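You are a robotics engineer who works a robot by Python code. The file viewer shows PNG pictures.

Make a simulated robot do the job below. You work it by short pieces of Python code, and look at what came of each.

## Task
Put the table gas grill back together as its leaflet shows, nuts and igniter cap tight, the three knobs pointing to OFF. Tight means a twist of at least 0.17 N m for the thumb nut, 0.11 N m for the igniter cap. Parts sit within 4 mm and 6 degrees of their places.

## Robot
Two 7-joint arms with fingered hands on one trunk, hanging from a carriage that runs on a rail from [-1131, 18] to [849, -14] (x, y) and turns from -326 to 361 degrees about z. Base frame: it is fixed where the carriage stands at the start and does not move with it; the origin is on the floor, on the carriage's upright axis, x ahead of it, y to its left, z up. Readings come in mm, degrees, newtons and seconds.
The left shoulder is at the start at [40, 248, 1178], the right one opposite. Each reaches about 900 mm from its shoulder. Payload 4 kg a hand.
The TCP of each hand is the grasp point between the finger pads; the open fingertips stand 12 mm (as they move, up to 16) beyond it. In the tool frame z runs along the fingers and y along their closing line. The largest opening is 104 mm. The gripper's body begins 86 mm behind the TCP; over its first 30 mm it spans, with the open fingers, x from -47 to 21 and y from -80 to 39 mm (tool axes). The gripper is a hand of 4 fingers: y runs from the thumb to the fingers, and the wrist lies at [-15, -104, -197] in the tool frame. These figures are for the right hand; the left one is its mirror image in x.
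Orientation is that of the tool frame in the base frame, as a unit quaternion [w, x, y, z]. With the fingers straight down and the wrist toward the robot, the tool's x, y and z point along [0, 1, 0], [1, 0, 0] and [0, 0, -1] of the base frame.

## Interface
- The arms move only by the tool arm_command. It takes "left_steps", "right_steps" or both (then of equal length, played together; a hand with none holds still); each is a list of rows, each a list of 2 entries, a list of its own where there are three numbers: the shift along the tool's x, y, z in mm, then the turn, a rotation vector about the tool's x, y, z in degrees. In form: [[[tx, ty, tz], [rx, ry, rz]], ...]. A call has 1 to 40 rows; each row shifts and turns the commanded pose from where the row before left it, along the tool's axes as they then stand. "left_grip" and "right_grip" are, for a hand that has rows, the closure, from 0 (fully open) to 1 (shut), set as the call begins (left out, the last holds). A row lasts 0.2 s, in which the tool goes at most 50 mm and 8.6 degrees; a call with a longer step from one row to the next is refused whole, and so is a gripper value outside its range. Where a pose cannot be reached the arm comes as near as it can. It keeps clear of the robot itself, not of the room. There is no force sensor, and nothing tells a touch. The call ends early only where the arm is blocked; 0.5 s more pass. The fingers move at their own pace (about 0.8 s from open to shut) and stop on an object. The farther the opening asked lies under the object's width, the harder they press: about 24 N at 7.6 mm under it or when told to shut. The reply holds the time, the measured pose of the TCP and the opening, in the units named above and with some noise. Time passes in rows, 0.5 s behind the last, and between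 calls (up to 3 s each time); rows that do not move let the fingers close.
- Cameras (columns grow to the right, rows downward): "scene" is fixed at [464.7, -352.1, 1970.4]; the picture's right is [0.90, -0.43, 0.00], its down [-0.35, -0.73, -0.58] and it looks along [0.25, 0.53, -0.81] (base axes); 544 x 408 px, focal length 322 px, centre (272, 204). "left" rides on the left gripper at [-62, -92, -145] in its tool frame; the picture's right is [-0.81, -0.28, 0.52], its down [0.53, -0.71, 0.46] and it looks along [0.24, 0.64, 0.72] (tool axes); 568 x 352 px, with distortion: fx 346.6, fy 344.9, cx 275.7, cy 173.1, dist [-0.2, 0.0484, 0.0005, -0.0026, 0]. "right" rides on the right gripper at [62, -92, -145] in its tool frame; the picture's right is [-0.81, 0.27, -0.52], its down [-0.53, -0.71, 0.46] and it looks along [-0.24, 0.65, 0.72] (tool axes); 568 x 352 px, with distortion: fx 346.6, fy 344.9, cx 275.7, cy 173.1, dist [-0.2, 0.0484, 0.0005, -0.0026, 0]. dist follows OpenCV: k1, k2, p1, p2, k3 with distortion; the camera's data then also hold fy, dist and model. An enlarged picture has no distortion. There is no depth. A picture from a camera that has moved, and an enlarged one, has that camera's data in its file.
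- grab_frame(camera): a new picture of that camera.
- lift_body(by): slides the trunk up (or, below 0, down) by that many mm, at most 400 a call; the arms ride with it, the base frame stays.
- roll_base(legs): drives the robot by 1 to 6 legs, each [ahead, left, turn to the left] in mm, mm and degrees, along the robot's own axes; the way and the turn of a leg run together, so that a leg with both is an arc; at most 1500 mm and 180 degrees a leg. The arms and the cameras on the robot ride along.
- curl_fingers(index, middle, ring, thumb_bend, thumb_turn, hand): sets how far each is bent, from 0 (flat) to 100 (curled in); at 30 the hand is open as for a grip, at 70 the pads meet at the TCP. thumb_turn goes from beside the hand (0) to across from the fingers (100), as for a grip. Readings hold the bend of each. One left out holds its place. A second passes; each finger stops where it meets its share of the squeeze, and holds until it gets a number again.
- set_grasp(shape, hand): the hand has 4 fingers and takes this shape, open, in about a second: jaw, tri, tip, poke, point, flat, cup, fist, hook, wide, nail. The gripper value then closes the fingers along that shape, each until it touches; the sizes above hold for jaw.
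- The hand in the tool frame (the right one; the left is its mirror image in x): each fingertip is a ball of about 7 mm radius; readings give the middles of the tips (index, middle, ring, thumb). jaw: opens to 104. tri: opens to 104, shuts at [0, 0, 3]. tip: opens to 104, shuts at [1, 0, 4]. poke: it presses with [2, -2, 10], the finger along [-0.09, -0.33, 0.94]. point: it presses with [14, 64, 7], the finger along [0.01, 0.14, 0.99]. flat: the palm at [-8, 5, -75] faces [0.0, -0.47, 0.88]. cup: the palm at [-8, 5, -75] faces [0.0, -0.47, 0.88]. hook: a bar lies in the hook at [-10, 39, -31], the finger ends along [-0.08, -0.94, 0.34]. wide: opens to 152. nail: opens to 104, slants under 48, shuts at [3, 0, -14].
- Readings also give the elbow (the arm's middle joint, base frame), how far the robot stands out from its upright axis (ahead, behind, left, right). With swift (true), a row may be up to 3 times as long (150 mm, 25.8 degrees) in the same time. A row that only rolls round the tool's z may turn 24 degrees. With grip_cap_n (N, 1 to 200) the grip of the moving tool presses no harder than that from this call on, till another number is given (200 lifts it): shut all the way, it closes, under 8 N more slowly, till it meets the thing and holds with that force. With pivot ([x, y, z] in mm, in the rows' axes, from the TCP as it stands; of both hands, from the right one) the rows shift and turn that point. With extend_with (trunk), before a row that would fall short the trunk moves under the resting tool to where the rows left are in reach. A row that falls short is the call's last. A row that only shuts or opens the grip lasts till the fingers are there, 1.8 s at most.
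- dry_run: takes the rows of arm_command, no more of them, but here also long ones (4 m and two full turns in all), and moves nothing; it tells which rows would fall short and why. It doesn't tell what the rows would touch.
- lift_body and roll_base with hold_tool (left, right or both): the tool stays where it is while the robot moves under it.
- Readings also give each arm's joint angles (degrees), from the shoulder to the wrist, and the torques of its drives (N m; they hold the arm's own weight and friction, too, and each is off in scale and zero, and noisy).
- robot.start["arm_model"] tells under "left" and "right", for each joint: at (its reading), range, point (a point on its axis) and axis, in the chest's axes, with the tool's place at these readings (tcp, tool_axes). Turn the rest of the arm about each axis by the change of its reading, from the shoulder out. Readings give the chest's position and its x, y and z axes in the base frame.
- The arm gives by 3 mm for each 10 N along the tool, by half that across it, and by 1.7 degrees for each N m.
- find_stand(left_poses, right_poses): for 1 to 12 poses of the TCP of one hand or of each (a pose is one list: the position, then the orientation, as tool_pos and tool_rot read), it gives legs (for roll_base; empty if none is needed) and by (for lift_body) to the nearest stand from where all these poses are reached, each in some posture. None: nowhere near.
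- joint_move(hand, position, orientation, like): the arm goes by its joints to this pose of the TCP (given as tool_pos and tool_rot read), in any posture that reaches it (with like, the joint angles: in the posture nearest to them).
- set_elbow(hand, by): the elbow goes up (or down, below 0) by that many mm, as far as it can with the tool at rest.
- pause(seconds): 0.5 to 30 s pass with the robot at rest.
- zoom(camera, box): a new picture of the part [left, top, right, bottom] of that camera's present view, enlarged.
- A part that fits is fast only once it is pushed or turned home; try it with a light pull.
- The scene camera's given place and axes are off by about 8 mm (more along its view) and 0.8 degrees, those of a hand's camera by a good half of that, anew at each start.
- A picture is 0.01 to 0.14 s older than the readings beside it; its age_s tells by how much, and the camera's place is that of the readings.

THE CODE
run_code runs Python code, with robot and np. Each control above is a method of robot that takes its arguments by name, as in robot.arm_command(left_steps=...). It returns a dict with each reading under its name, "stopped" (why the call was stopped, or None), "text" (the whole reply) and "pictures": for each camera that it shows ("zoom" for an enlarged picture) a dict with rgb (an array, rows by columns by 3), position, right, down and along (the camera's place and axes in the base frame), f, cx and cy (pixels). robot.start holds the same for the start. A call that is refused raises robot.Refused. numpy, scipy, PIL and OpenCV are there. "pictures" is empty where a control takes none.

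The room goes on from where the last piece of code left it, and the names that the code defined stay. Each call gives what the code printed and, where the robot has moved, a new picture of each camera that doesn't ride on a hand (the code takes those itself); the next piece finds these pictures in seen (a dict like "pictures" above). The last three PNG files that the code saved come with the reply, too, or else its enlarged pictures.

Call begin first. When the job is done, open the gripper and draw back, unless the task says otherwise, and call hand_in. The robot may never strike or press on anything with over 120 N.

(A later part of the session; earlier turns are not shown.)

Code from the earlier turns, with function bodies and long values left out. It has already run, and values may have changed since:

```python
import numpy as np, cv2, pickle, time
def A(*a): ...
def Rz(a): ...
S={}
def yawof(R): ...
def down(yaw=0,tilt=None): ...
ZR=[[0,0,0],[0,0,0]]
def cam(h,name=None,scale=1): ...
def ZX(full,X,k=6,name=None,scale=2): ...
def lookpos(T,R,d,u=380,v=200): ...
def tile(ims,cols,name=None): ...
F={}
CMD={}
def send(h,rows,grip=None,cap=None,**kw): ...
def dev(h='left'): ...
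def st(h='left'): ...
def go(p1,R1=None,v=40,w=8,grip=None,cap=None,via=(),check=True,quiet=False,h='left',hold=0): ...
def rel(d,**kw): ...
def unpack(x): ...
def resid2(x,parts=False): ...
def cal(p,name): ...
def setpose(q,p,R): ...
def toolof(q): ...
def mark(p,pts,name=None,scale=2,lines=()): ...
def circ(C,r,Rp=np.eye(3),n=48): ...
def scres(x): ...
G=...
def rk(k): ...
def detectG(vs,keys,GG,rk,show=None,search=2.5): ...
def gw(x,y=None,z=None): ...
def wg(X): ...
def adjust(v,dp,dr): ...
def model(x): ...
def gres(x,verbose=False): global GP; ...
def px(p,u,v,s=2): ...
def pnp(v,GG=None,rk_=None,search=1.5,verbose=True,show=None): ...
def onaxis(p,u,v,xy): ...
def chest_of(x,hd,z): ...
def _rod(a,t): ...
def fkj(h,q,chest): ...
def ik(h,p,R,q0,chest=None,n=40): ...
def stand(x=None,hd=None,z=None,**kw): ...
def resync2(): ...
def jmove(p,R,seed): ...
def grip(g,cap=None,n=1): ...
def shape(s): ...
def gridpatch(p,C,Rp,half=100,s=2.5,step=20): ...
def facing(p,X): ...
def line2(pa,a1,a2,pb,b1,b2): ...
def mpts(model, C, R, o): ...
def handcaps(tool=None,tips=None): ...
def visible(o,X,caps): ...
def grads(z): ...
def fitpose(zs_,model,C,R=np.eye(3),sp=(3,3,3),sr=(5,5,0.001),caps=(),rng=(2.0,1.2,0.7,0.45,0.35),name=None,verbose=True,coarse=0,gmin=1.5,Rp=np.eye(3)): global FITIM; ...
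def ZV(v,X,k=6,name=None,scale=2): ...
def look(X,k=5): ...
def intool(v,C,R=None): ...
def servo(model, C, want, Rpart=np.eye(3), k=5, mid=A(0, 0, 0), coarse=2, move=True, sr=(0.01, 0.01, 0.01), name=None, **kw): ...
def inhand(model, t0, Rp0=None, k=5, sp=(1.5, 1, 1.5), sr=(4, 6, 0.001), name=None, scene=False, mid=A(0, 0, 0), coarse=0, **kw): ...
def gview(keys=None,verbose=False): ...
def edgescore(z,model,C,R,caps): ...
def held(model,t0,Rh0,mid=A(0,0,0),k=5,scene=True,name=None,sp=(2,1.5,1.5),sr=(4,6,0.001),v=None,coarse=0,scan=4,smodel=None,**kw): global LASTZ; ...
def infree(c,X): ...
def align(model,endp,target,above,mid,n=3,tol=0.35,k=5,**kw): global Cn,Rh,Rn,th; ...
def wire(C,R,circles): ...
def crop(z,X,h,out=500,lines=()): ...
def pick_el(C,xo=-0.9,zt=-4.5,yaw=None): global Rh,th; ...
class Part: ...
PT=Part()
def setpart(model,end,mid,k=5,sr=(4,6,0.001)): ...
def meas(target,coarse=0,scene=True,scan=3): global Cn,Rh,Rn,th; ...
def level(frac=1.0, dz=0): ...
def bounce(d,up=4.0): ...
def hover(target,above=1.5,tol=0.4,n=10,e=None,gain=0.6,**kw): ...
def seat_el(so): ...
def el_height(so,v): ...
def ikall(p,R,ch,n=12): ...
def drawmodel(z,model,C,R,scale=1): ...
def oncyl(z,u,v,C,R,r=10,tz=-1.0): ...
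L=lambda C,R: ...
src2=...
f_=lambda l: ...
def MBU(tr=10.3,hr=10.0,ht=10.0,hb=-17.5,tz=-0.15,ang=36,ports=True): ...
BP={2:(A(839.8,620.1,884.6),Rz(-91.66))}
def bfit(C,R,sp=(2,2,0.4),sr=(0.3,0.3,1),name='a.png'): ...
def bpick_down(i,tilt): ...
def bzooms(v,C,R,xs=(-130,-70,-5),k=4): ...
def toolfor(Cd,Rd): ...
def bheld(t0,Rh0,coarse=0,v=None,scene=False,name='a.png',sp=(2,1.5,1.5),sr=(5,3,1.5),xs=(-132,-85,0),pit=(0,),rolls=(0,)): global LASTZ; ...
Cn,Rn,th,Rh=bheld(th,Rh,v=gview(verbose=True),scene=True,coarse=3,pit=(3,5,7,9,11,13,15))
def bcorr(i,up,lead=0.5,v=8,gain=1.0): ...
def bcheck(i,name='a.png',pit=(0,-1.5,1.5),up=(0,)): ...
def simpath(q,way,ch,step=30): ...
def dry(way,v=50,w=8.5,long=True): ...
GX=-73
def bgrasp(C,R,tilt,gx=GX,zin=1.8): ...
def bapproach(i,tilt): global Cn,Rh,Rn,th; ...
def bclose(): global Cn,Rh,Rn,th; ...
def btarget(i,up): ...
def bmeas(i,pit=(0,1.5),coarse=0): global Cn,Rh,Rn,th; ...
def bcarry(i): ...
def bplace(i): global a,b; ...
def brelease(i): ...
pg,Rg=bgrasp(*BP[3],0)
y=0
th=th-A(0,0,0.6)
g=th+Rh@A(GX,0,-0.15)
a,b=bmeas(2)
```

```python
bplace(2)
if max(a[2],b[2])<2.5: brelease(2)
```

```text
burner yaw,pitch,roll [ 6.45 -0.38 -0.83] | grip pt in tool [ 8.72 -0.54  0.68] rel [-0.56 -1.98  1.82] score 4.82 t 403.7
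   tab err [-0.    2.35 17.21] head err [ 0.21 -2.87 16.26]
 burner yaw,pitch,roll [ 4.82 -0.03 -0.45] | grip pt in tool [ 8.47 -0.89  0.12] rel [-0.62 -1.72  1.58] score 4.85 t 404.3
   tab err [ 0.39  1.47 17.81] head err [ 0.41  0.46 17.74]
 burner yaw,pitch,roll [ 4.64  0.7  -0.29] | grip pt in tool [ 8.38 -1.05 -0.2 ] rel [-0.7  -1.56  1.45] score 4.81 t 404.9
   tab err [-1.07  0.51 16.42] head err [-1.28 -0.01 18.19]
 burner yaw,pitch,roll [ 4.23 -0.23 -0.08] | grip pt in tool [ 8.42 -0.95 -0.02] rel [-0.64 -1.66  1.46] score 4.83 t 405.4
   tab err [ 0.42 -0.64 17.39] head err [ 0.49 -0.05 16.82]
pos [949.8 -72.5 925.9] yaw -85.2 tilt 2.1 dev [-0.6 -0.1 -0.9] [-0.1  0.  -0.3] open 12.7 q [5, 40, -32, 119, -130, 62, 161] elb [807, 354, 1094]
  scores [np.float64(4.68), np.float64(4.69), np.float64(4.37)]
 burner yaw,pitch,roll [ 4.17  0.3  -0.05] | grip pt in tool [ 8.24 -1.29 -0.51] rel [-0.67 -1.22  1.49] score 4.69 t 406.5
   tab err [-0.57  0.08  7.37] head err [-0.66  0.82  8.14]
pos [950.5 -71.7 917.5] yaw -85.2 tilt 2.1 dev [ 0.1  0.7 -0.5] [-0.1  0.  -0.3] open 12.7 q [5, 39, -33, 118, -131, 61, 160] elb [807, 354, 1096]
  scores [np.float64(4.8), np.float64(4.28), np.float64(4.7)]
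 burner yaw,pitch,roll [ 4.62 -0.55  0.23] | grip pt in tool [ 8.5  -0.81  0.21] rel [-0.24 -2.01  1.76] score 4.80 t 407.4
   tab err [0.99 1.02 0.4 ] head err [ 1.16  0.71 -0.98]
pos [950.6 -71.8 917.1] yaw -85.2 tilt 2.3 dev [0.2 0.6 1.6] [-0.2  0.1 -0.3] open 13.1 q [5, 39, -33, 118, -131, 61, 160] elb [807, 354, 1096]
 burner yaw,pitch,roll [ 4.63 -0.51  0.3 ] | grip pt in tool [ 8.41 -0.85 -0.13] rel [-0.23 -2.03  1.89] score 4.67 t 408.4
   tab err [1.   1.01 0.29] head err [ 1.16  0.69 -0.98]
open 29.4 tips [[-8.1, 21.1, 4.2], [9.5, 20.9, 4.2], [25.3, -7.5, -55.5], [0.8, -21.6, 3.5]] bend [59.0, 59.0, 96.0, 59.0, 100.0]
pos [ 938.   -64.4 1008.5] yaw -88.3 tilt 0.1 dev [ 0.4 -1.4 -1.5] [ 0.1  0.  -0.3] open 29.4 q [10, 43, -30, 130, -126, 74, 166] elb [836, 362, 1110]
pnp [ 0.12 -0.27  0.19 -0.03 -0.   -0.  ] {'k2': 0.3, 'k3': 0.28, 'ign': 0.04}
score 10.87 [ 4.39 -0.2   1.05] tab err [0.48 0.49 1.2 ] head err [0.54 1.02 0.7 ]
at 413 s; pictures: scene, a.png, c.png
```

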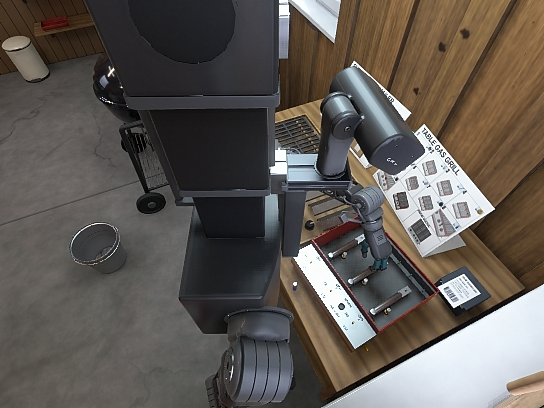

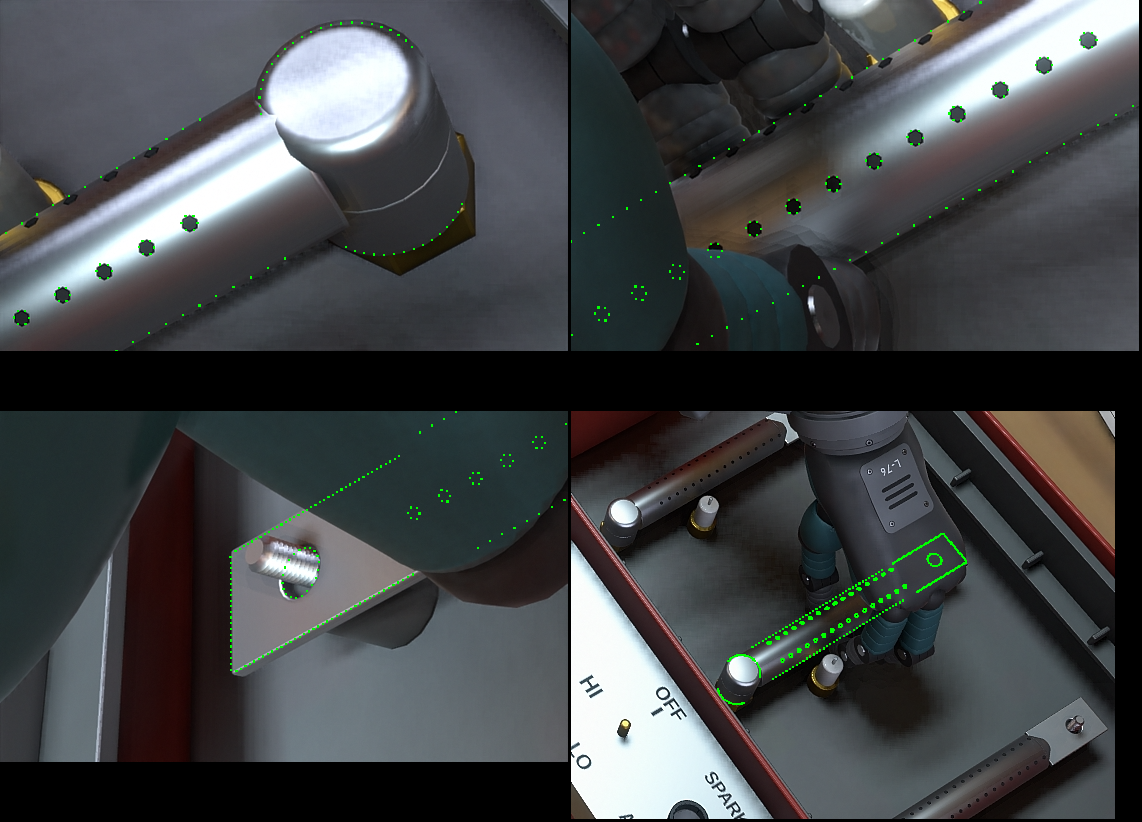

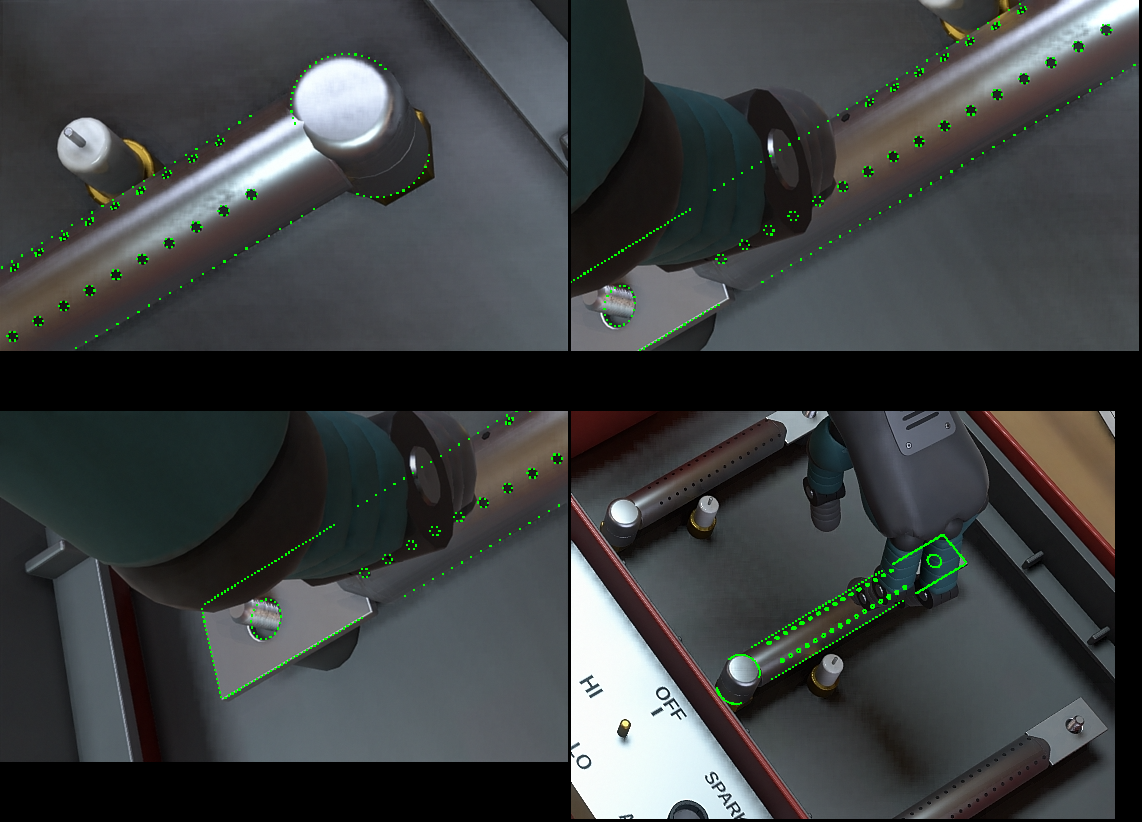

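```python
go(A(940,50,1120),down(-90),quiet=True)
stand(430,-22,1300)
shape('tip'); grip(0.65)
jmove(A(860,330,1080),down(-70),A(65,85,-62,110,110,-60,-40))
R=down(-90); p=lookpos(F['nutB'],R,270,420,230); go(p,R,hold=3)
v={'full':cam('left'),'z':{}}; z1=ZV(v,F['nutB'],6); z2=ZV(v,F['nutC'],5)
tile([gridpatch(z1,F['nutB'],np.eye(3),20,12,5),gridpatch(z1,F['nutB']-A(0,0,7),facing(z1,F['nutB']),20,12,5),gridpatch(z2,F['nutC'],np.eye(3),32,7.5,5),z2['rgb']],2,'a.png');
```

```text
base [431.0, -6.3, -21.4] [432.8, -6.3, 1350.5]
pos [ 827.    71.4 1069.6] yaw -87.0 tilt 0.1 dev [ 0.7 -0.8 -0.2] [-0.  0. -0.] open 29.4 q [-7, 62, 7, 142, -96, 76, 161] elb [679, 475, 1150]
open 35.3 tips [[-0.5, 25.4, 4.5], [9.3, -4.3, -47.5], [25.3, -7.5, -55.5], [-0.9, -26.1, 2.7]] bend [56.0, 93.0, 95.0, 57.0, 100.0]
ik [ 82. 128. -90. 127. 122. -60. -60.] 0.0 17
pos [ 861.   329.3 1079.5] yaw -69.9 tilt 0.1 dev [ 1.  -0.7 -0.5] [-0.   0.1  0.1] open 36.2 q [81, 128, -90, 127, 122, -60, -60] elb [501, 529, 1327]
pos [875.  363.2 987.5] yaw -89.9 tilt 0.1 dev [-0.  -3.5  0.9] [ 0.  -0.1  0.1] open 36.2 q [82, 116, -104, 111, 126, -64, -89] elb [568, 534, 1309]
at 429 s; pictures: scene, a.png
```

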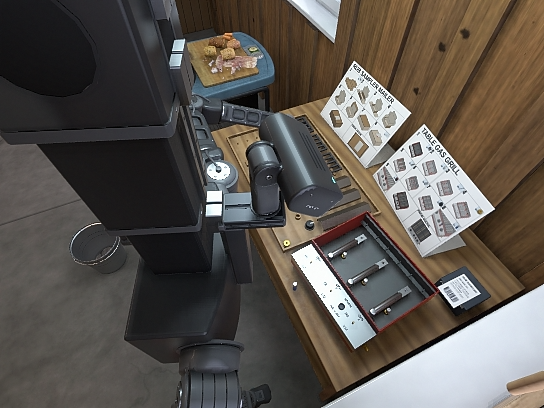

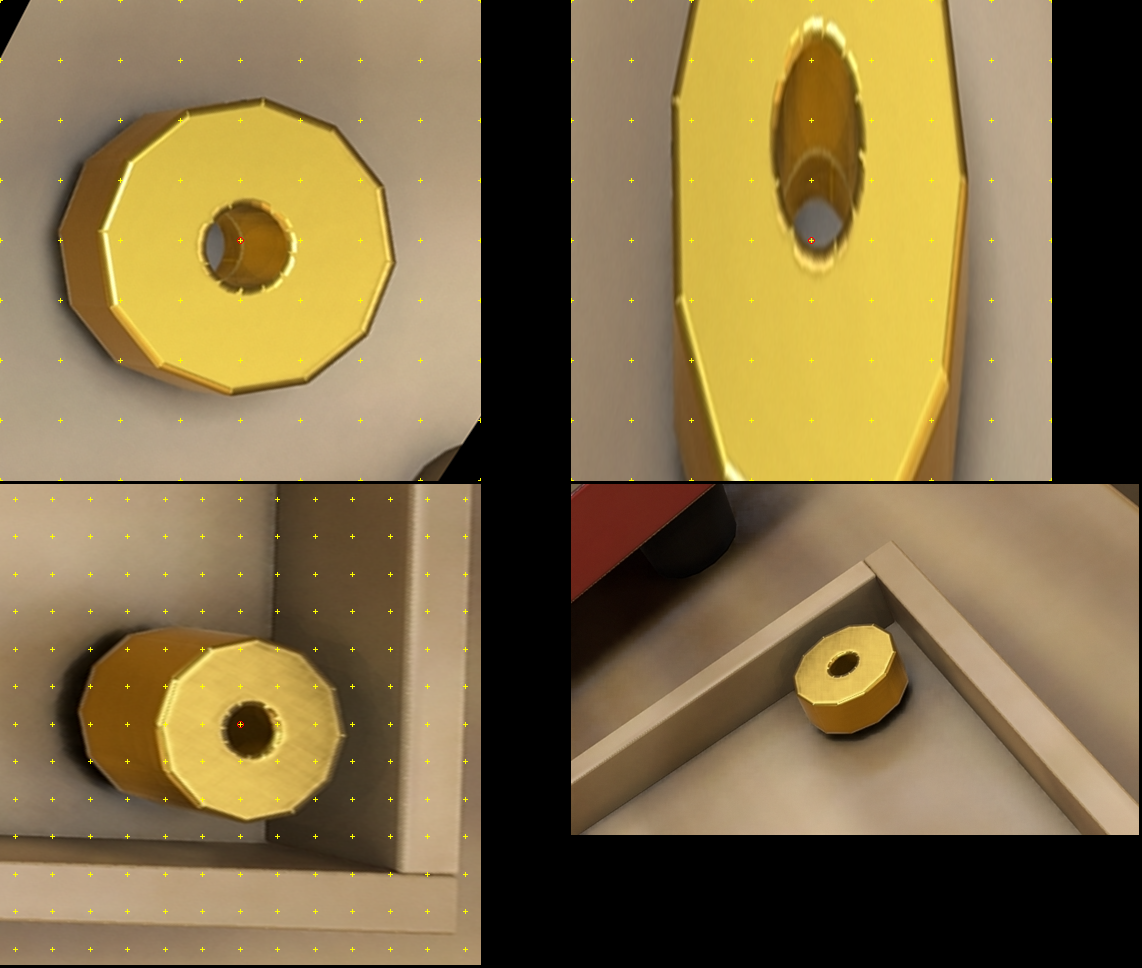

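```python
src3=src2.replace("        elif m[0]=='dot':","""        elif m[0]=='poly':
            _,z,r,n,wh=m; d=unit(oc*A(1,1,0))
            for j in range(n):
                an=2*np.pi*j/n; nn=A(np.cos(an),np.sin(an),0); s=nn@d
                if not {'all':True,'near':s>0.15,'far':s<0.0}[wh]: continue
                tt=A(-nn[1],nn[0],0); h=r*np.sin(np.pi/n)*0.8
                P.append(A(0,0,z)+nn*r*np.cos(np.pi/n)+np.linspace(-h,h,5)[:,None]*tt); T.append(np.tile(tt,(5,1)))
        elif m[0]=='dot':""")
exec(src3); open('lib.py','a').write(src3)
def MNU(h=9.6,r=12.3): return [('poly',-0.3,r,12,'all'),('circ',0,3.7,'all'),('poly',-h,r,12,'near')]
def polyfit(zz,model,C,R,n=12,caps=(),steps=5,**kw):
    best=None
    for a in np.arange(steps)*360/n/steps:
        Cn,Rn=fitpose(zz,model,C,R@Rz(a),caps=caps,verbose=False,**kw); s=sum(edgescore(z,model,Cn,Rn,caps) for z in zz)
        if best is None or s>best[0]: best=(s,Cn,Rn,FITIM)
    globals()['FITIM']=best[3]
    return best[1],best[2],best[0]
Cb,Rb,s=polyfit([z1],MNU()[:2],F['nutB'],np.eye(3),sp=(2,2,0.2),sr=(.01,.01,10),coarse=2); print(Cb,np.degrees(np.arctan2(Rb[1,0],Rb[0,0])),s)
Cc,Rc,s=polyfit([z2],MNU()[:2],F['nutC'],np.eye(3),sp=(2,2,0.2),sr=(.01,.01,10),coarse=2); print(Cc,np.degrees(np.arctan2(Rc[1,0],Rc[0,0])),s)
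for z,C,R in((z1,Cb,Rb),(z2,Cc,Rc)):
    print(sorted([(round(edgescore(z,[('poly',-h,12.3,12,'near')],C,R,[]),2),round(h,2)) for h in np.arange(7,13,0.2)])[-3:], sorted([(round(edgescore(z,[('poly',-0.3,r,12,'far')],C,R,[]),2),round(r,2)) for r in np.arange(11.5,13,0.1)])[-3:])
tile([drawmodel(z1,MNU(),Cb,Rb),drawmodel(z2,MNU(),Cc,Rc)],2,'a.png');
```

```text
[810.15 356.19 881.58] 9.133201249630563 4.126320465506479
[760.4  168.04 881.67] 11.349907208356981 4.326754923289386
[(np.float64(2.64), np.float64(10.6)), (np.float64(2.67), np.float64(11.0)), (np.float64(2.7), np.float64(10.8))] [(np.float64(3.58), np.float64(12.3)), (np.float64(3.63), np.float64(12.4)), (np.float64(3.69), np.float64(12.2))]
[(np.float64(3.36), np.float64(10.4)), (np.float64(3.39), np.float64(10.6)), (np.float64(3.4), np.float64(10.8))] [(np.float64(3.75), np.float64(12.1)), (np.float64(3.75), np.float64(12.2)), (np.float64(3.75), np.float64(12.3))]
at 429 s; pictures: a.png
```

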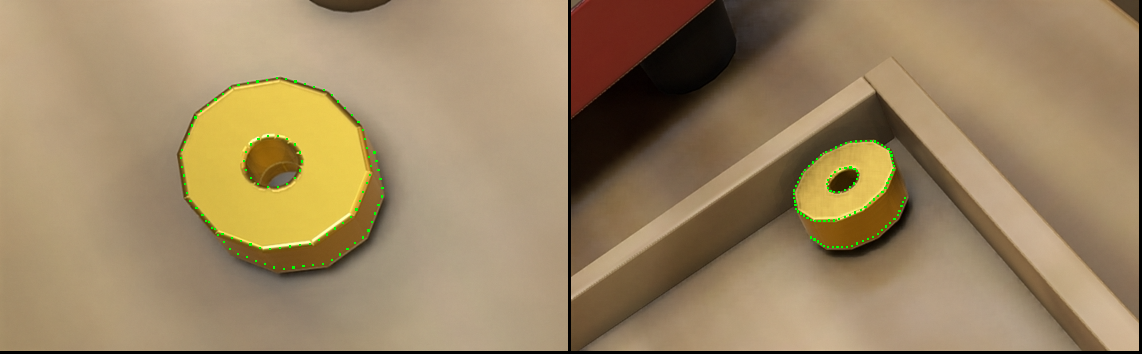

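```python
MN=MNU(10.7,12.25)
def pick(model,C,Rp,ztop,yaw,xo=-0.6,zt=-2.5,k=5,mid=A(0,0,-4),pre=0.72,cap=12,sr=(.01,.01,2),lift=40,first=30,coarse=3,ytol=1.5,yo=-0.6):
    global th,Rh,Cn,Rn
    C=A(C).copy(); C[2]=ztop; R=down(yaw)
    go(C+A(0,0,first),R,via=[(C+A(0,0,max(first+40,CMD['left'][0][2]-ztop)),R)],hold=3)
    C,Rp,e=servo(model,C,(xo,yo,first),Rp,k=k,mid=mid,coarse=coarse,move=False,sr=sr); C[2]=ztop
    p0=CMD['left'][0]; go(p0+e-A(0,0,first-zt),R,via=[(p0+e*A(1,1,0)-A(0,0,first*0.4),R,8)],v=5,check=False,quiet=True,hold=1)
    for i in range(5):
        C,Rp,e=servo(model,C,(xo,yo,zt),Rp,k=k,mid=mid,move=False,coarse=2,sr=sr); C[2]=ztop; et=R.T@e
        if abs(et[0])<0.45 and abs(et[1])<ytol and abs(et[2])<0.8: break
        rel(e*0.8,check=False,quiet=True,hold=1)
    i0=FITIM[0]; th=A(xo,yo,zt)+et; Rh=R.T@Rp
    if pre: grip(pre)
    grip(1.0,cap=5,n=2); grip(1.0,cap=cap,n=1)
    th,Rh=inhand(model,th,Rh,mid=mid,k=k,sp=(1,0.7,0.7),sr=(4,4,3),coarse=1.2); i1=FITIM[0]
    if lift:
        rel((0,0,lift),v=10,check=False,quiet=True,hold=1)
        th,Rh=inhand(model,th,Rh,mid=mid,k=k,sp=(1,0.7,0.7),sr=(4,4,3),coarse=1.2)
    tile([i0,i1,FITIM[0]],3,'b.png')
pick(MN,Cb,Rb,881.6,9.1-90)
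```

```text
pos [811.2 357.  910.8] yaw -81.2 tilt 0.4 dev [ 1.   0.8 -0.8] [ 0.4 -0.1 -0.3] open 36.2 q [80, 122, -118, 118, 123, -46, -91] elb [530, 534, 1313]
fit [811.32 357.56 881.58] axis tilt xy [ 0. -0.] yaw 8.67 dx [ 1.16  1.37 -0.02 -0.    0.   -0.47] sd [0.14 0.15 0.28 0.01 0.01 1.48] inl 76/84
 in tool [ 0.22 -1.11 29.14] error (base) [0.73 0.62 0.86]
fit [811.86 356.66 881.63] axis tilt xy [0. 0.] yaw 8.37 dx [ 0.54 -0.9   0.03 -0.    0.   -0.3 ] sd [0.16 0.15 0.28 0.01 0.01 1.37] inl 87/95
 in tool [-0.09  0.4  -0.4 ] error (base) [ 0.66 -0.9  -2.11]
fit [811.03 357.35 881.59] axis tilt xy [0. 0.] yaw 8.27 dx [-0.83  0.69 -0.01 -0.    0.   -0.1 ] sd [0.16 0.16 0.28 0.01 0.01 1.41] inl 83/95
 in tool [-1.02 -0.76 -1.77] error (base) [-0.44  0.1  -0.73]
open 25.3 tips [[-1.3, 16.0, 3.0], [7.4, -4.6, -55.2], [25.0, -6.2, -62.0], [-0.7, -19.1, 1.8]] bend [63.0, 98.0, 100.0, 60.0, 100.0]
open 23.1 tips [[0.2, 15.5, 3.3], [8.4, -2.7, -57.1], [24.7, -4.4, -64.1], [0.1, -17.8, 3.1]] bend [63.0, 99.0, 100.0, 61.0, 100.0]
open 22.8 tips [[0.2, 15.5, 3.3], [7.8, -3.3, -58.2], [24.3, -4.2, -64.9], [-0.4, -16.7, 2.1]] bend [64.0, 100.0, 100.0, 62.0, 100.0]
 in hand: origin [-1.13 -0.41 -2.03] axis lean (tool x,y) deg [-2.68  1.83] open 22.8
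 in hand: origin [-1.13 -0.41 -2.03] axis lean (tool x,y) deg [-2.68  1.83] open 22.6
at 436 s; pictures: scene, b.png
```

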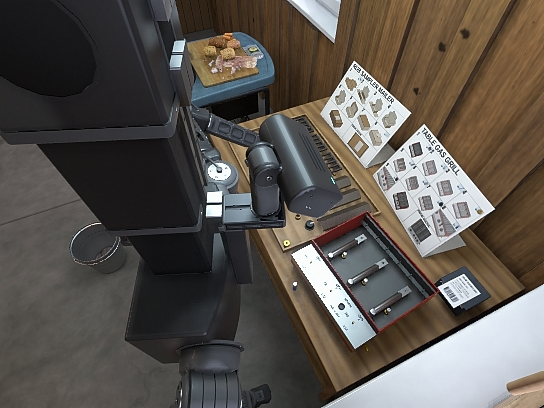

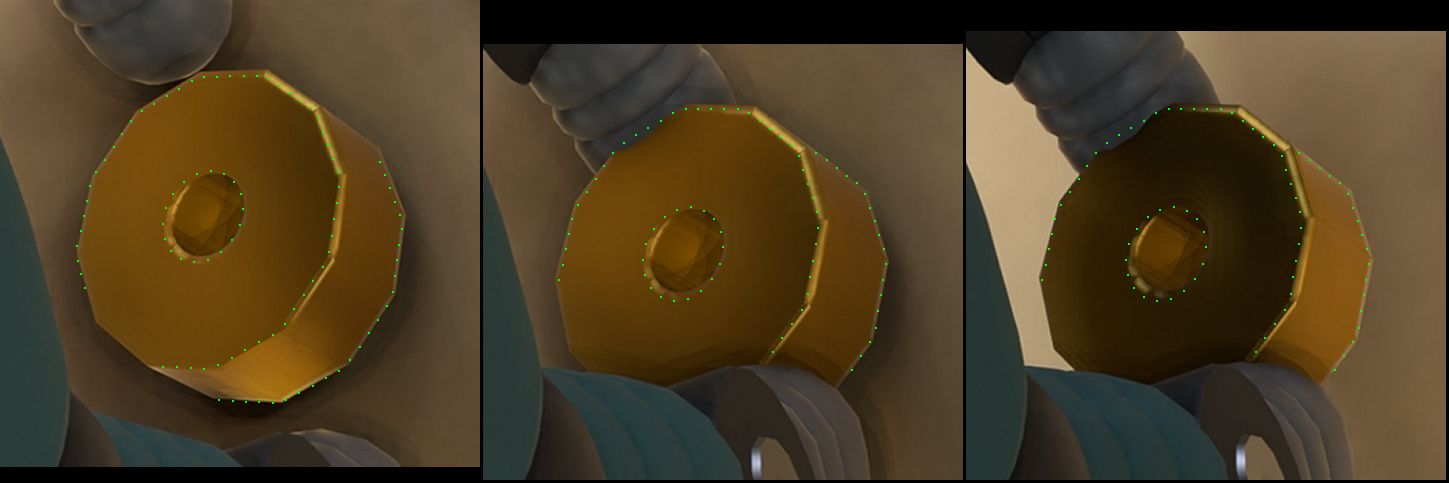

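```python
REFS=['st1','st3']
setpart(MN,(0,0,-15),(0,0,-4),k=5,sr=(4,4,3))
go(A(900,200,1050),down(-70),via=[(CMD['left'][0]+A(0,0,100),None)],quiet=True)
go(G['st2']+A(0,0,32),down(-48),via=[(G['st2']+A(0,0,120),down(-48))],hold=3)
e=meas(G['st2'],coarse=1.5,scan=3); 
level(); e=meas(G['st2'],scan=2)
cam('left','b.png',2);
```

```text
pos [1021.9  -66.7  959.6] yaw -48.2 tilt 0.2 dev [-0.4 -0.3 -1.7] [-0.2 -0.1 -0.2] open 22.7 q [69, 51, -87, 104, 53, -49, 36] elb [845, 349, 1225]
 held at [1022.09  -67.41  960.86] lean [0.26 2.52] | in hand [-1.27  0.61 -0.82] [-1.76  1.48] open 22.7 t 441.6
   end [-0.28 -1.68 16.55]
 held at [1022.15  -67.64  962.12] lean [0.32 0.17] | in hand [-1.81  0.12 -1.47] [-2.12  1.6 ] open 22.7 t 442.3
   end [-0.23 -1.3  17.79]
at 442 s; pictures: scene, a.png, b.png
```

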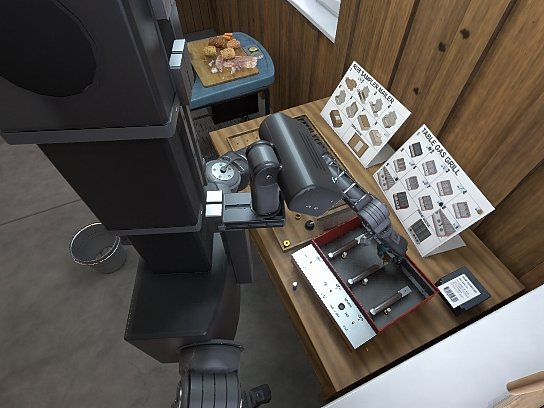

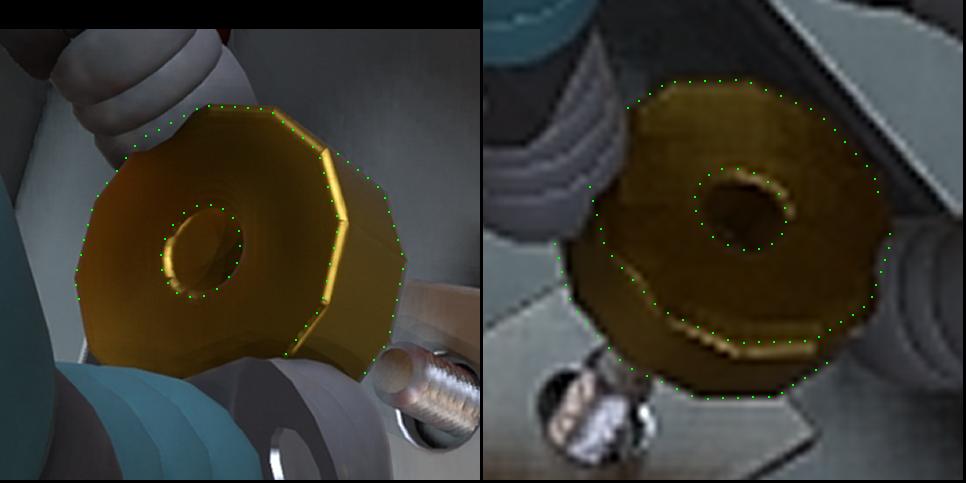

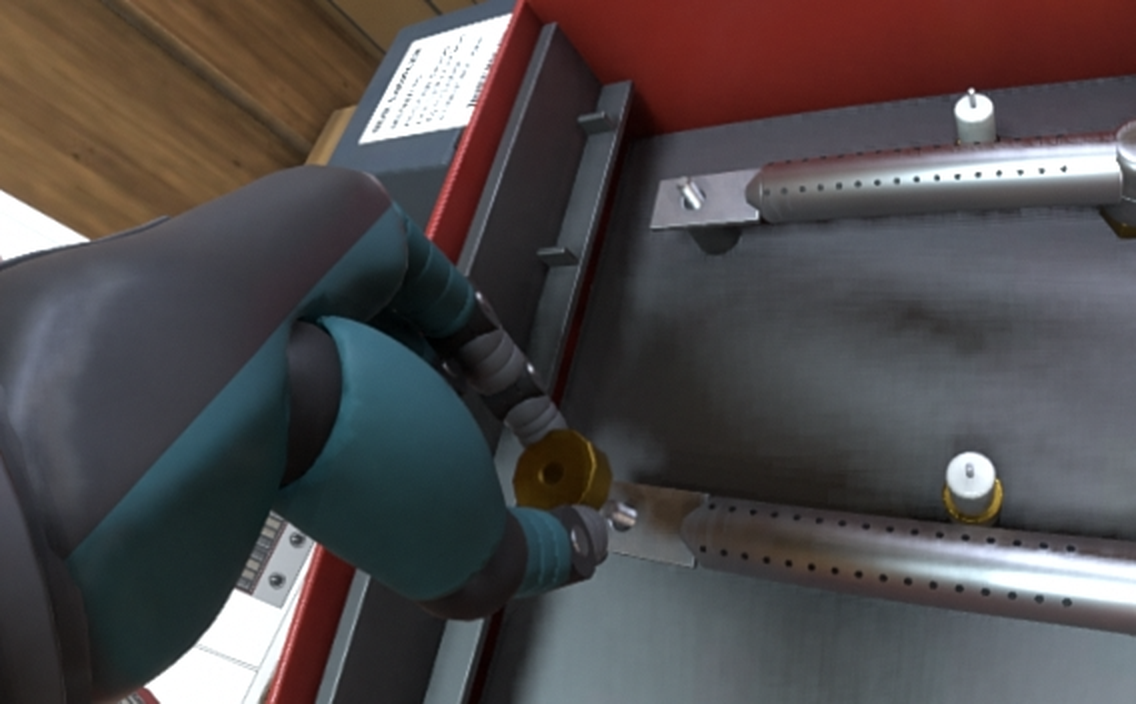

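```python
REFS=['st3']
e=hover(G['st2'],above=2,tol=0.6,e=e,scan=1.5)
for i in range(5):
    z0=e[2]
    rel((0,0,-3),v=1.5,check=False,hold=1); e=meas(G['st2'],scan=1.5)
    if dev()[0][2]>1.8: break
```

```text
held at [1021.01  -66.92  947.29] lean [0.18 0.09] | in hand [-2.32 -0.31 -1.91] [-1.97  1.65] open 22.7 t 443.9
   end [-1.34 -0.56  2.96]
 held at [1022.48  -67.19  945.41] lean [-0.47 -0.15] | in hand [-1.56 -0.14 -1.46] [-1.33  1.94] open 22.6 t 444.8
   end [ 0.3  -0.76  1.08]
 held at [1022.17  -66.5   947.42] lean [-0.33  0.33] | in hand [-1.38  0.16 -0.93] [-1.77  2.18] open 22.6 t 445.8
   end [-0.05 -0.2   3.09]
pos [1024.1  -65.7  942.4] yaw -48.1 tilt 2.4 dev [ 1.1 -0.3 -0.2] [-0.1  0.1 -0.2] open 22.1 q [68, 50, -87, 102, 51, -50, 36] elb [849, 338, 1214]
 held at [1022.94  -66.01  944.04] lean [0.27 0.68] | in hand [-1.8  -0.44 -1.78] [-2.39  1.99] open 22.1 t 446.7
   end [ 0.57  0.2  -0.29]
pos [1023.4  -65.3  938.7] yaw -48.1 tilt 2.4 dev [ 0.4  0.1 -0.9] [-0.1  0.1 -0.2] open 22.1 q [68, 50, -87, 102, 51, -50, 36] elb [847, 338, 1214]
 held at [1022.15  -65.75  940.88] lean [0.93 1.2 ] | in hand [-1.71 -0.19 -1.41] [-3.28  1.94] open 22.1 t 447.4
   end [-0.39  0.33 -3.45]
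pos [1023.2  -65.1  935.3] yaw -48.1 tilt 2.4 dev [ 0.2  0.3 -1.3] [-0.1  0.1 -0.2] open 22.1 q [68, 49, -87, 101, 51, -50, 36] elb [847, 338, 1212]
 held at [1022.44  -65.96  937.9 ] lean [1.35 1.64] | in hand [-1.74 -0.25 -1.52] [-3.84  1.97] open 22.1 t 448.2
   end [-0.21 -0.01 -6.43]
pos [1023.6  -65.8  934.8] yaw -48.1 tilt 2.4 dev [ 0.6 -0.4  1.2] [-0.1  0.1 -0.2] open 22.1 q [67, 49, -87, 101, 50, -49, 36] elb [848, 336, 1213]
 held at [1022.19  -66.06  936.75] lean [1.18 2.61] | in hand [-1.87 -0.7  -2.02] [-4.38  2.79] open 22.1 t 448.8
   end [-0.42 -0.36 -7.56]
pos [1023.2  -64.7  934.8] yaw -48.2 tilt 2.3 dev [0.2 0.7 4.2] [-0.2  0.  -0.3] open 22.5 q [67, 49, -87, 101, 50, -49, 36] elb [848, 336, 1209]
 held at [1022.5   -65.59  936.16] lean [0.29 3.1 ] | in hand [-1.73 -0.18 -1.47] [-4.    3.66] open 22.5 t 449.7
   end [ 0.12 -0.01 -8.15]
at 450 s; pictures: scene, a.png
```

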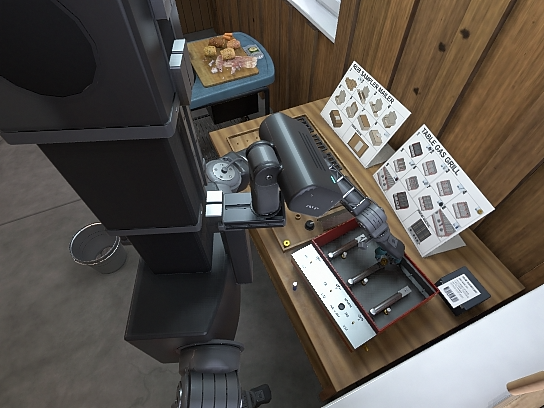

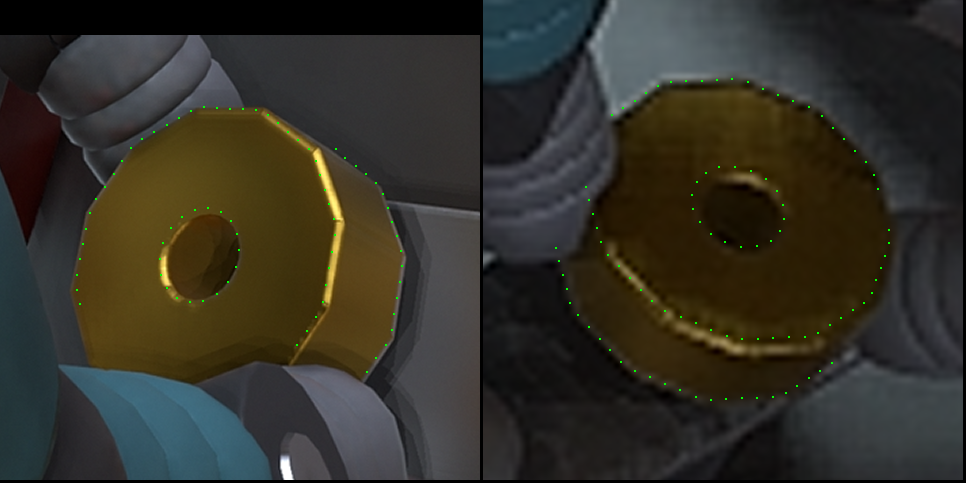

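```python
def turn(deg,piv=None,dz=0,w=7.5,check=True,hold=1):
    p,R=CMD['left']; piv=p+R@th if piv is None else piv
    n=int(np.ceil(abs(deg)/w)); way=[]
    for i in range(1,n+1):
        dR=Rz(deg*i/n); way.append((piv+dR@(p-piv)+A(0,0,dz*i/n),dR@R))
    go(*way[-1],via=way[:-1],w=8.5,check=check,quiet=True,hold=hold)
def relyaw(): return np.degrees(np.arctan2(Rh[1,0],Rh[0,0]))
def nmeas(scene=False):
    global th,Rh,Cn,Rn
    v={'full':cam('left'),'z':{}}; p,R=toolof(v['full']); z=ZV(v,p+R@th+A(0,0,-4),5)
    Cn,Rn,s=polyfit([z],PT.model,p+R@th,Rz(np.degrees(np.arctan2(*(R@Rh)[1::-1,0])))@Rz(-12),n=PT.n,steps=5,caps=handcaps((p,R)),sp=(1,1,1),sr=(2,2,6),coarse=1.2)
    th,Rh=R.T@(Cn-p),R.T@Rn; ya=np.degrees(np.arctan2(Rn[1,0],Rn[0,0]))
    d=dev(); print('yaw %.1f part yaw %.1f (in hand mod: %.1f) top %s in hand %s lean %s dev %s %.2f tq %s'%(yawof(R),ya,(ya-yawof(R)+180/PT.n)%(360/PT.n)-180/PT.n,Cn,th,np.degrees(Rn[:2,2]).round(1),d[0].round(1),d[1][2],np.round(S['left_joint torques'][4:],2)))
    return FITIM[0]
PT.n=12
rel((0,0,2.2),check=False,quiet=True); grip(1.0,cap=18)
ims=[nmeas()]
for i in range(3):
    turn(-22,dz=-0.1); ims.append(nmeas())
tile(ims,4,'a.png'); st()
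```

```text
open 19.4 tips [[-0.1, 15.2, 2.4], [7.9, -2.9, -58.5], [24.9, -3.8, -65.3], [-2.9, -16.9, 2.8]] bend [64.0, 100.0, 100.0, 62.0, 100.0]
yaw -48.2 part yaw 39.8 (in hand mod: -2.1) top [1022.14  -66.18  935.89] in hand [-1.8  -0.19 -1.96] lean [0.5 1.4] dev [1.  0.4 0.9] -0.16 tq [-0.32 -0.28  0.08]
yaw -70.1 part yaw 17.6 (in hand mod: -2.4) top [1022.62  -67.06  937.09] in hand [-2.01 -0.39 -2.09] lean [1.  0.7] dev [ 0.6 -0.9  2.5] -0.08 tq [-0.23  0.    0.08]
yaw -92.2 part yaw -7.2 (in hand mod: -5.0) top [1022.09  -67.    937.42] in hand [-1.32 -0.77 -2.69] lean [1.6 0. ] dev [ 0.2 -0.6  1.7] -0.30 tq [-0.16 -0.2  -0.01]
yaw -114.2 part yaw -29.3 (in hand mod: -5.0) top [1021.5   -66.48  936.41] in hand [-1.32 -0.77 -2.69] lean [0. 0.] dev [ 0.1 -0.4  1.7] -0.24 tq [ 0.   -0.18  0.1 ]
pos [1023.1  -67.7  934.2] yaw -114.2 tilt 2.1 dev [ 0.1 -0.4  1.7] [-0.4  0.3 -0.2] open 18.1 q [68, 41, -82, 77, 108, -61, -69] elb [864, 294, 1207]
at 454 s; pictures: scene, a.png
```

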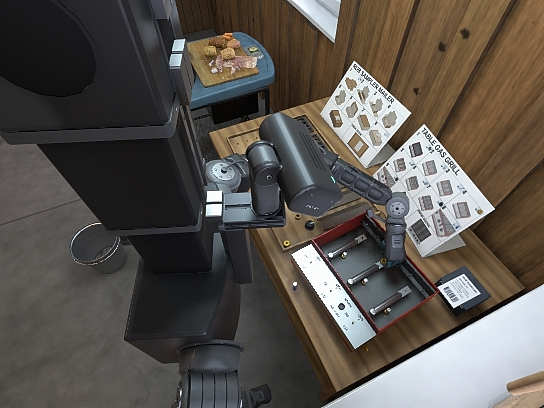

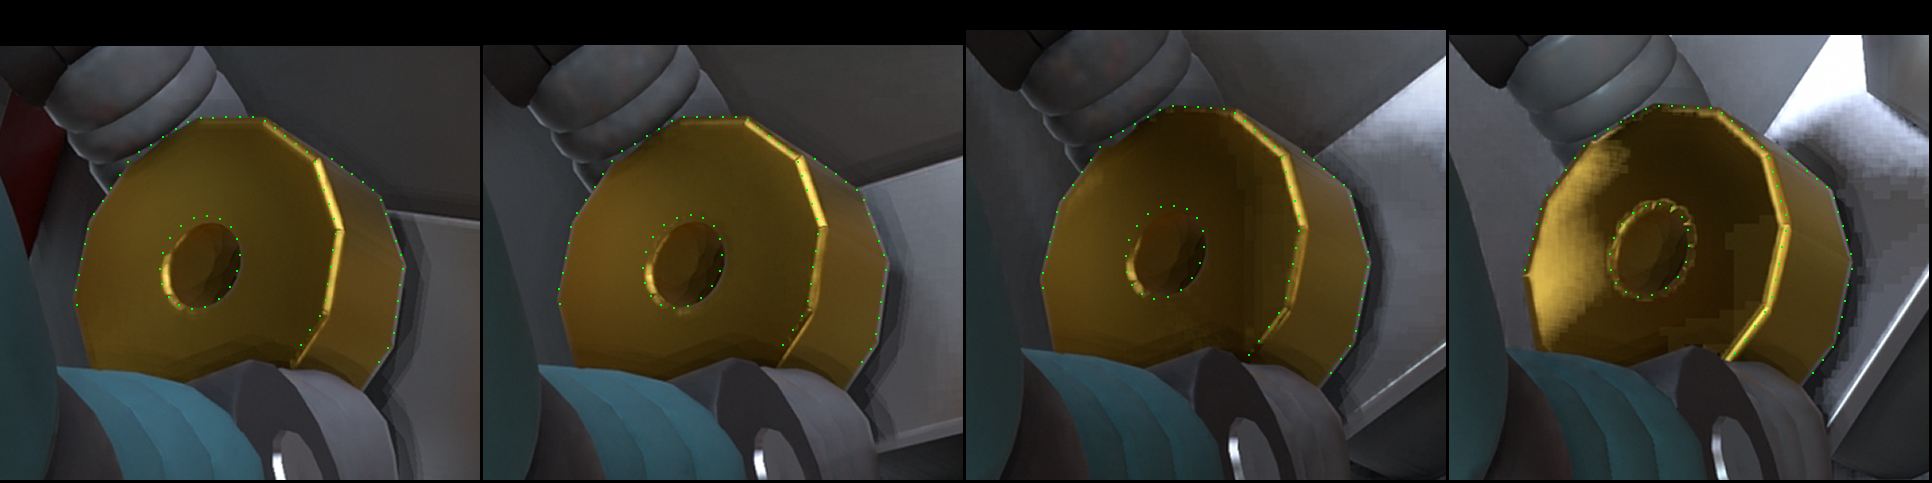

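```python
def regrip(center,ztop,y_hi,opn=0.68,cap=18,zt=-2.2,press=1.0,n=12):
    global th,Rh
    grip_q(opn,n=2)
    ya=np.degrees(np.arctan2(Rn[1,0],Rn[0,0])); step=360/n
    y0=y_hi-((y_hi-ya)%step)
    p,R=CMD['left']; cur=yawof(R); k=int(np.ceil(abs(y0-cur)/8))
    if not hasattr(PT,'off'): PT.off=A(0,0,0)
    tgt=lambda y:(A(center[0],center[1],ztop+zt)-down(y)@A(-0.6,-0.6,0)+PT.off,down(y))
    way=[tgt(cur+(y0-cur)*(i+1)/k) for i in range(k)]
    go(*way[-1],via=way[:-1],w=8.6,quiet=True,hold=2)
    Rh=down(y0).T@Rz(ya); th=A(-0.6,-0.6,zt)
    for i in range(3):
        v={'full':cam('left'),'z':{}}; p,R=toolof(v['full']); z=ZV(v,A(center[0],center[1],ztop-4),5)
        C,Rc=fitpose([z],PT.model,A(center[0],center[1],ztop),Rz(ya),sp=(1.5,1.5,0.5),sr=(1,1,5),caps=handcaps((p,R)),coarse=2.4,verbose=False)
        th,Rh=R.T@(C-p),R.T@Rc; et=th-A(-0.6,-0.6,zt)
        if abs(et[0])<0.7 and abs(et[1])<1.2 and abs(et[2])<1.0: break
        rel(0.8*R@et,check=False,quiet=True,hold=1)
    grip_q(1.0,cap=6,n=1); grip_q(1.0,cap=cap,n=1)
    if press: rel((0,0,-press),check=False,quiet=True)
    return y0
def grip_q(g,cap=None,n=1): return send('left',[ZR]*n,grip=g,cap=cap)
def stroke(center,ztop,y_hi,y_lo,nst=3,**kw):
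    y0=regrip(center,ztop,y_hi,**kw); ims=[nmeas()]
    for i in range(nst):
        turn((y_lo-y0)/nst,dz=-0.1); ims.append(nmeas())
    return ims
ims=stroke(G['st2'],936.2,-10,-128)+stroke(G['st2'],935.8,-10,-128)
tile([cv2.resize(i,(340,340)) for i in ims],4,'a.png'); st()
```

```text
yaw -29.4 part yaw -31.9 (in hand mod: -2.5) top [1023.38  -66.74  935.6 ] in hand [-0.89 -0.21 -1.42] lean [-0.9 -0.7] dev [0.7 0.7 0.4] -0.08 tq [-0.29  0.21  0.2 ]
yaw -62.1 part yaw -67.2 (in hand mod: -5.1) top [1022.66  -66.74  935.39] in hand [-0.63 -0.57 -1.79] lean [1.4 2.2] dev [ 0.1  0.3 -0.5] 0.07 tq [-0.14  0.37  0.13]
yaw -95.3 part yaw -96.7 (in hand mod: -1.4) top [1021.87  -66.35  936.82] in hand [-0.48 -0.66 -2.2 ] lean [ 2.4 -0. ] dev [-0.2  1.   0.8] -0.19 tq [0.32 0.06 0.25]
yaw -127.9 part yaw -131.3 (in hand mod: -3.4) top [1022.77  -66.15  936.73] in hand [-0.57 -0.58 -2.41] lean [ 1.9 -2.3] dev [-0.1  1.1  0.8] 0.08 tq [ 0.31 -0.23  0.22]
yaw -11.4 part yaw -131.1 (in hand mod: 0.3) top [1021.33  -66.96  936.71] in hand [-0.45 -0.75 -2.24] lean [-1.2 -1.1] dev [-0.1  0.9  1.6] -0.07 tq [-0.7   0.1   0.23]
yaw -50.1 part yaw 174.1 (in hand mod: 14.1) top [1021.45  -66.88  936.8 ] in hand [-0.95 -0.65 -2.43] lean [0.8 0.9] dev [0.7 1.6 1.2] 0.07 tq [-0.35  0.79  0.3 ]
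yaw -89.1 part yaw 130.1 (in hand mod: 9.2) top [1022.6   -66.39  936.44] in hand [-0.23 -1.04 -2.81] lean [1.7 0.4] dev [0.8 2.3 0.3] 0.01 tq [0.6  0.83 0.27]
yaw -128.2 part yaw 92.9 (in hand mod: 11.1) top [1022.36  -66.97  936.38] in hand [-0.4  -1.   -2.71] lean [ 1.5 -3.1] dev [1.2 2.1 0.2] -0.28 tq [0.85 0.43 0.22]
pos [1022.7  -67.3  933.5] yaw -128.3 tilt 0.3 dev [1.2 2.1 0.2] [-0.3  0.1 -0.3] open 17.9 q [71, 36, -86, 67, 117, -71, -86] elb [868, 262, 1212]
at 482 s; pictures: scene, a.png
```

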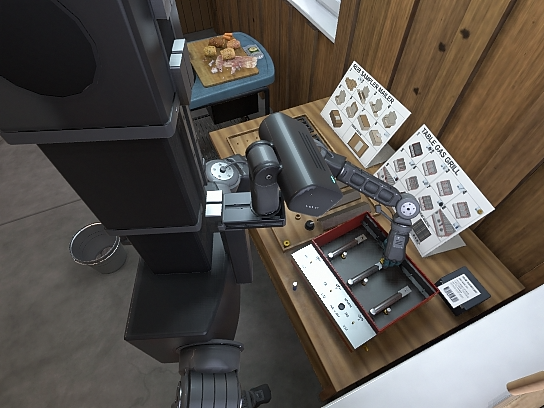

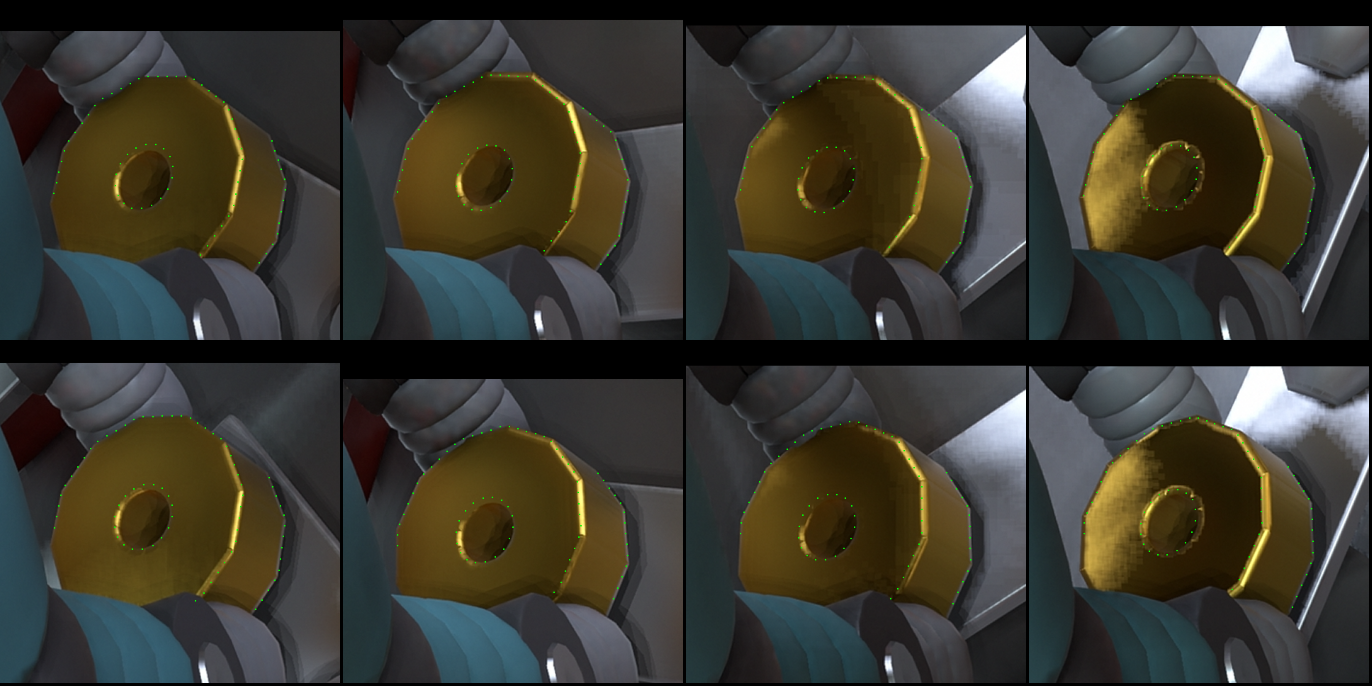

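```python
def sheight(center,z0,name=None):
    z=ZX(cam('scene'),A(center[0],center[1],z0),6); caps=handcaps()
    C,R,s=polyfit([z],PT.model,A(center[0],center[1],z0),np.eye(3),n=PT.n,steps=4,caps=caps,sp=(0.15,0.15,3),sr=(0.3,0.3,8))
    print('  scene: top',C,'yaw mod %.1f'%(np.degrees(np.arctan2(R[1,0],R[0,0]))%(360/PT.n)),'score %.2f'%s); return FITIM[0]
regrip(G['st2'],936.2,-45,cap=4,press=0)
ims=[sheight(G['st2'],936),nmeas()]
rel((0,0,4),v=2,check=False,quiet=True,hold=1)
ims+=[sheight(G['st2'],937),nmeas()]
rel((0,0,-4),v=2,check=False,quiet=True,hold=1)
tile(ims,2,'a.png');
```

```text
scene: top [1022.3   -66.39  935.66] yaw mod 11.0 score 3.29
yaw -57.0 part yaw 92.9 (in hand mod: -0.1) top [1022.21  -66.28  936.26] in hand [-1.15  0.15 -2.34] lean [0. 0.] dev [-0.1  3.1  1.6] 0.10 tq [-0.1   0.53  0.18]
  scene: top [1022.3   -66.39  935.76] yaw mod 1.0 score 3.33
yaw -56.9 part yaw 93.0 (in hand mod: -0.1) top [1021.34  -65.89  936.86] in hand [-1.47 -0.25 -2.33] lean [1.2 1. ] dev [-0.8  2.7 -2.3] 0.10 tq [-0.19  1.02  0.21]
at 490 s; pictures: scene, a.png
```

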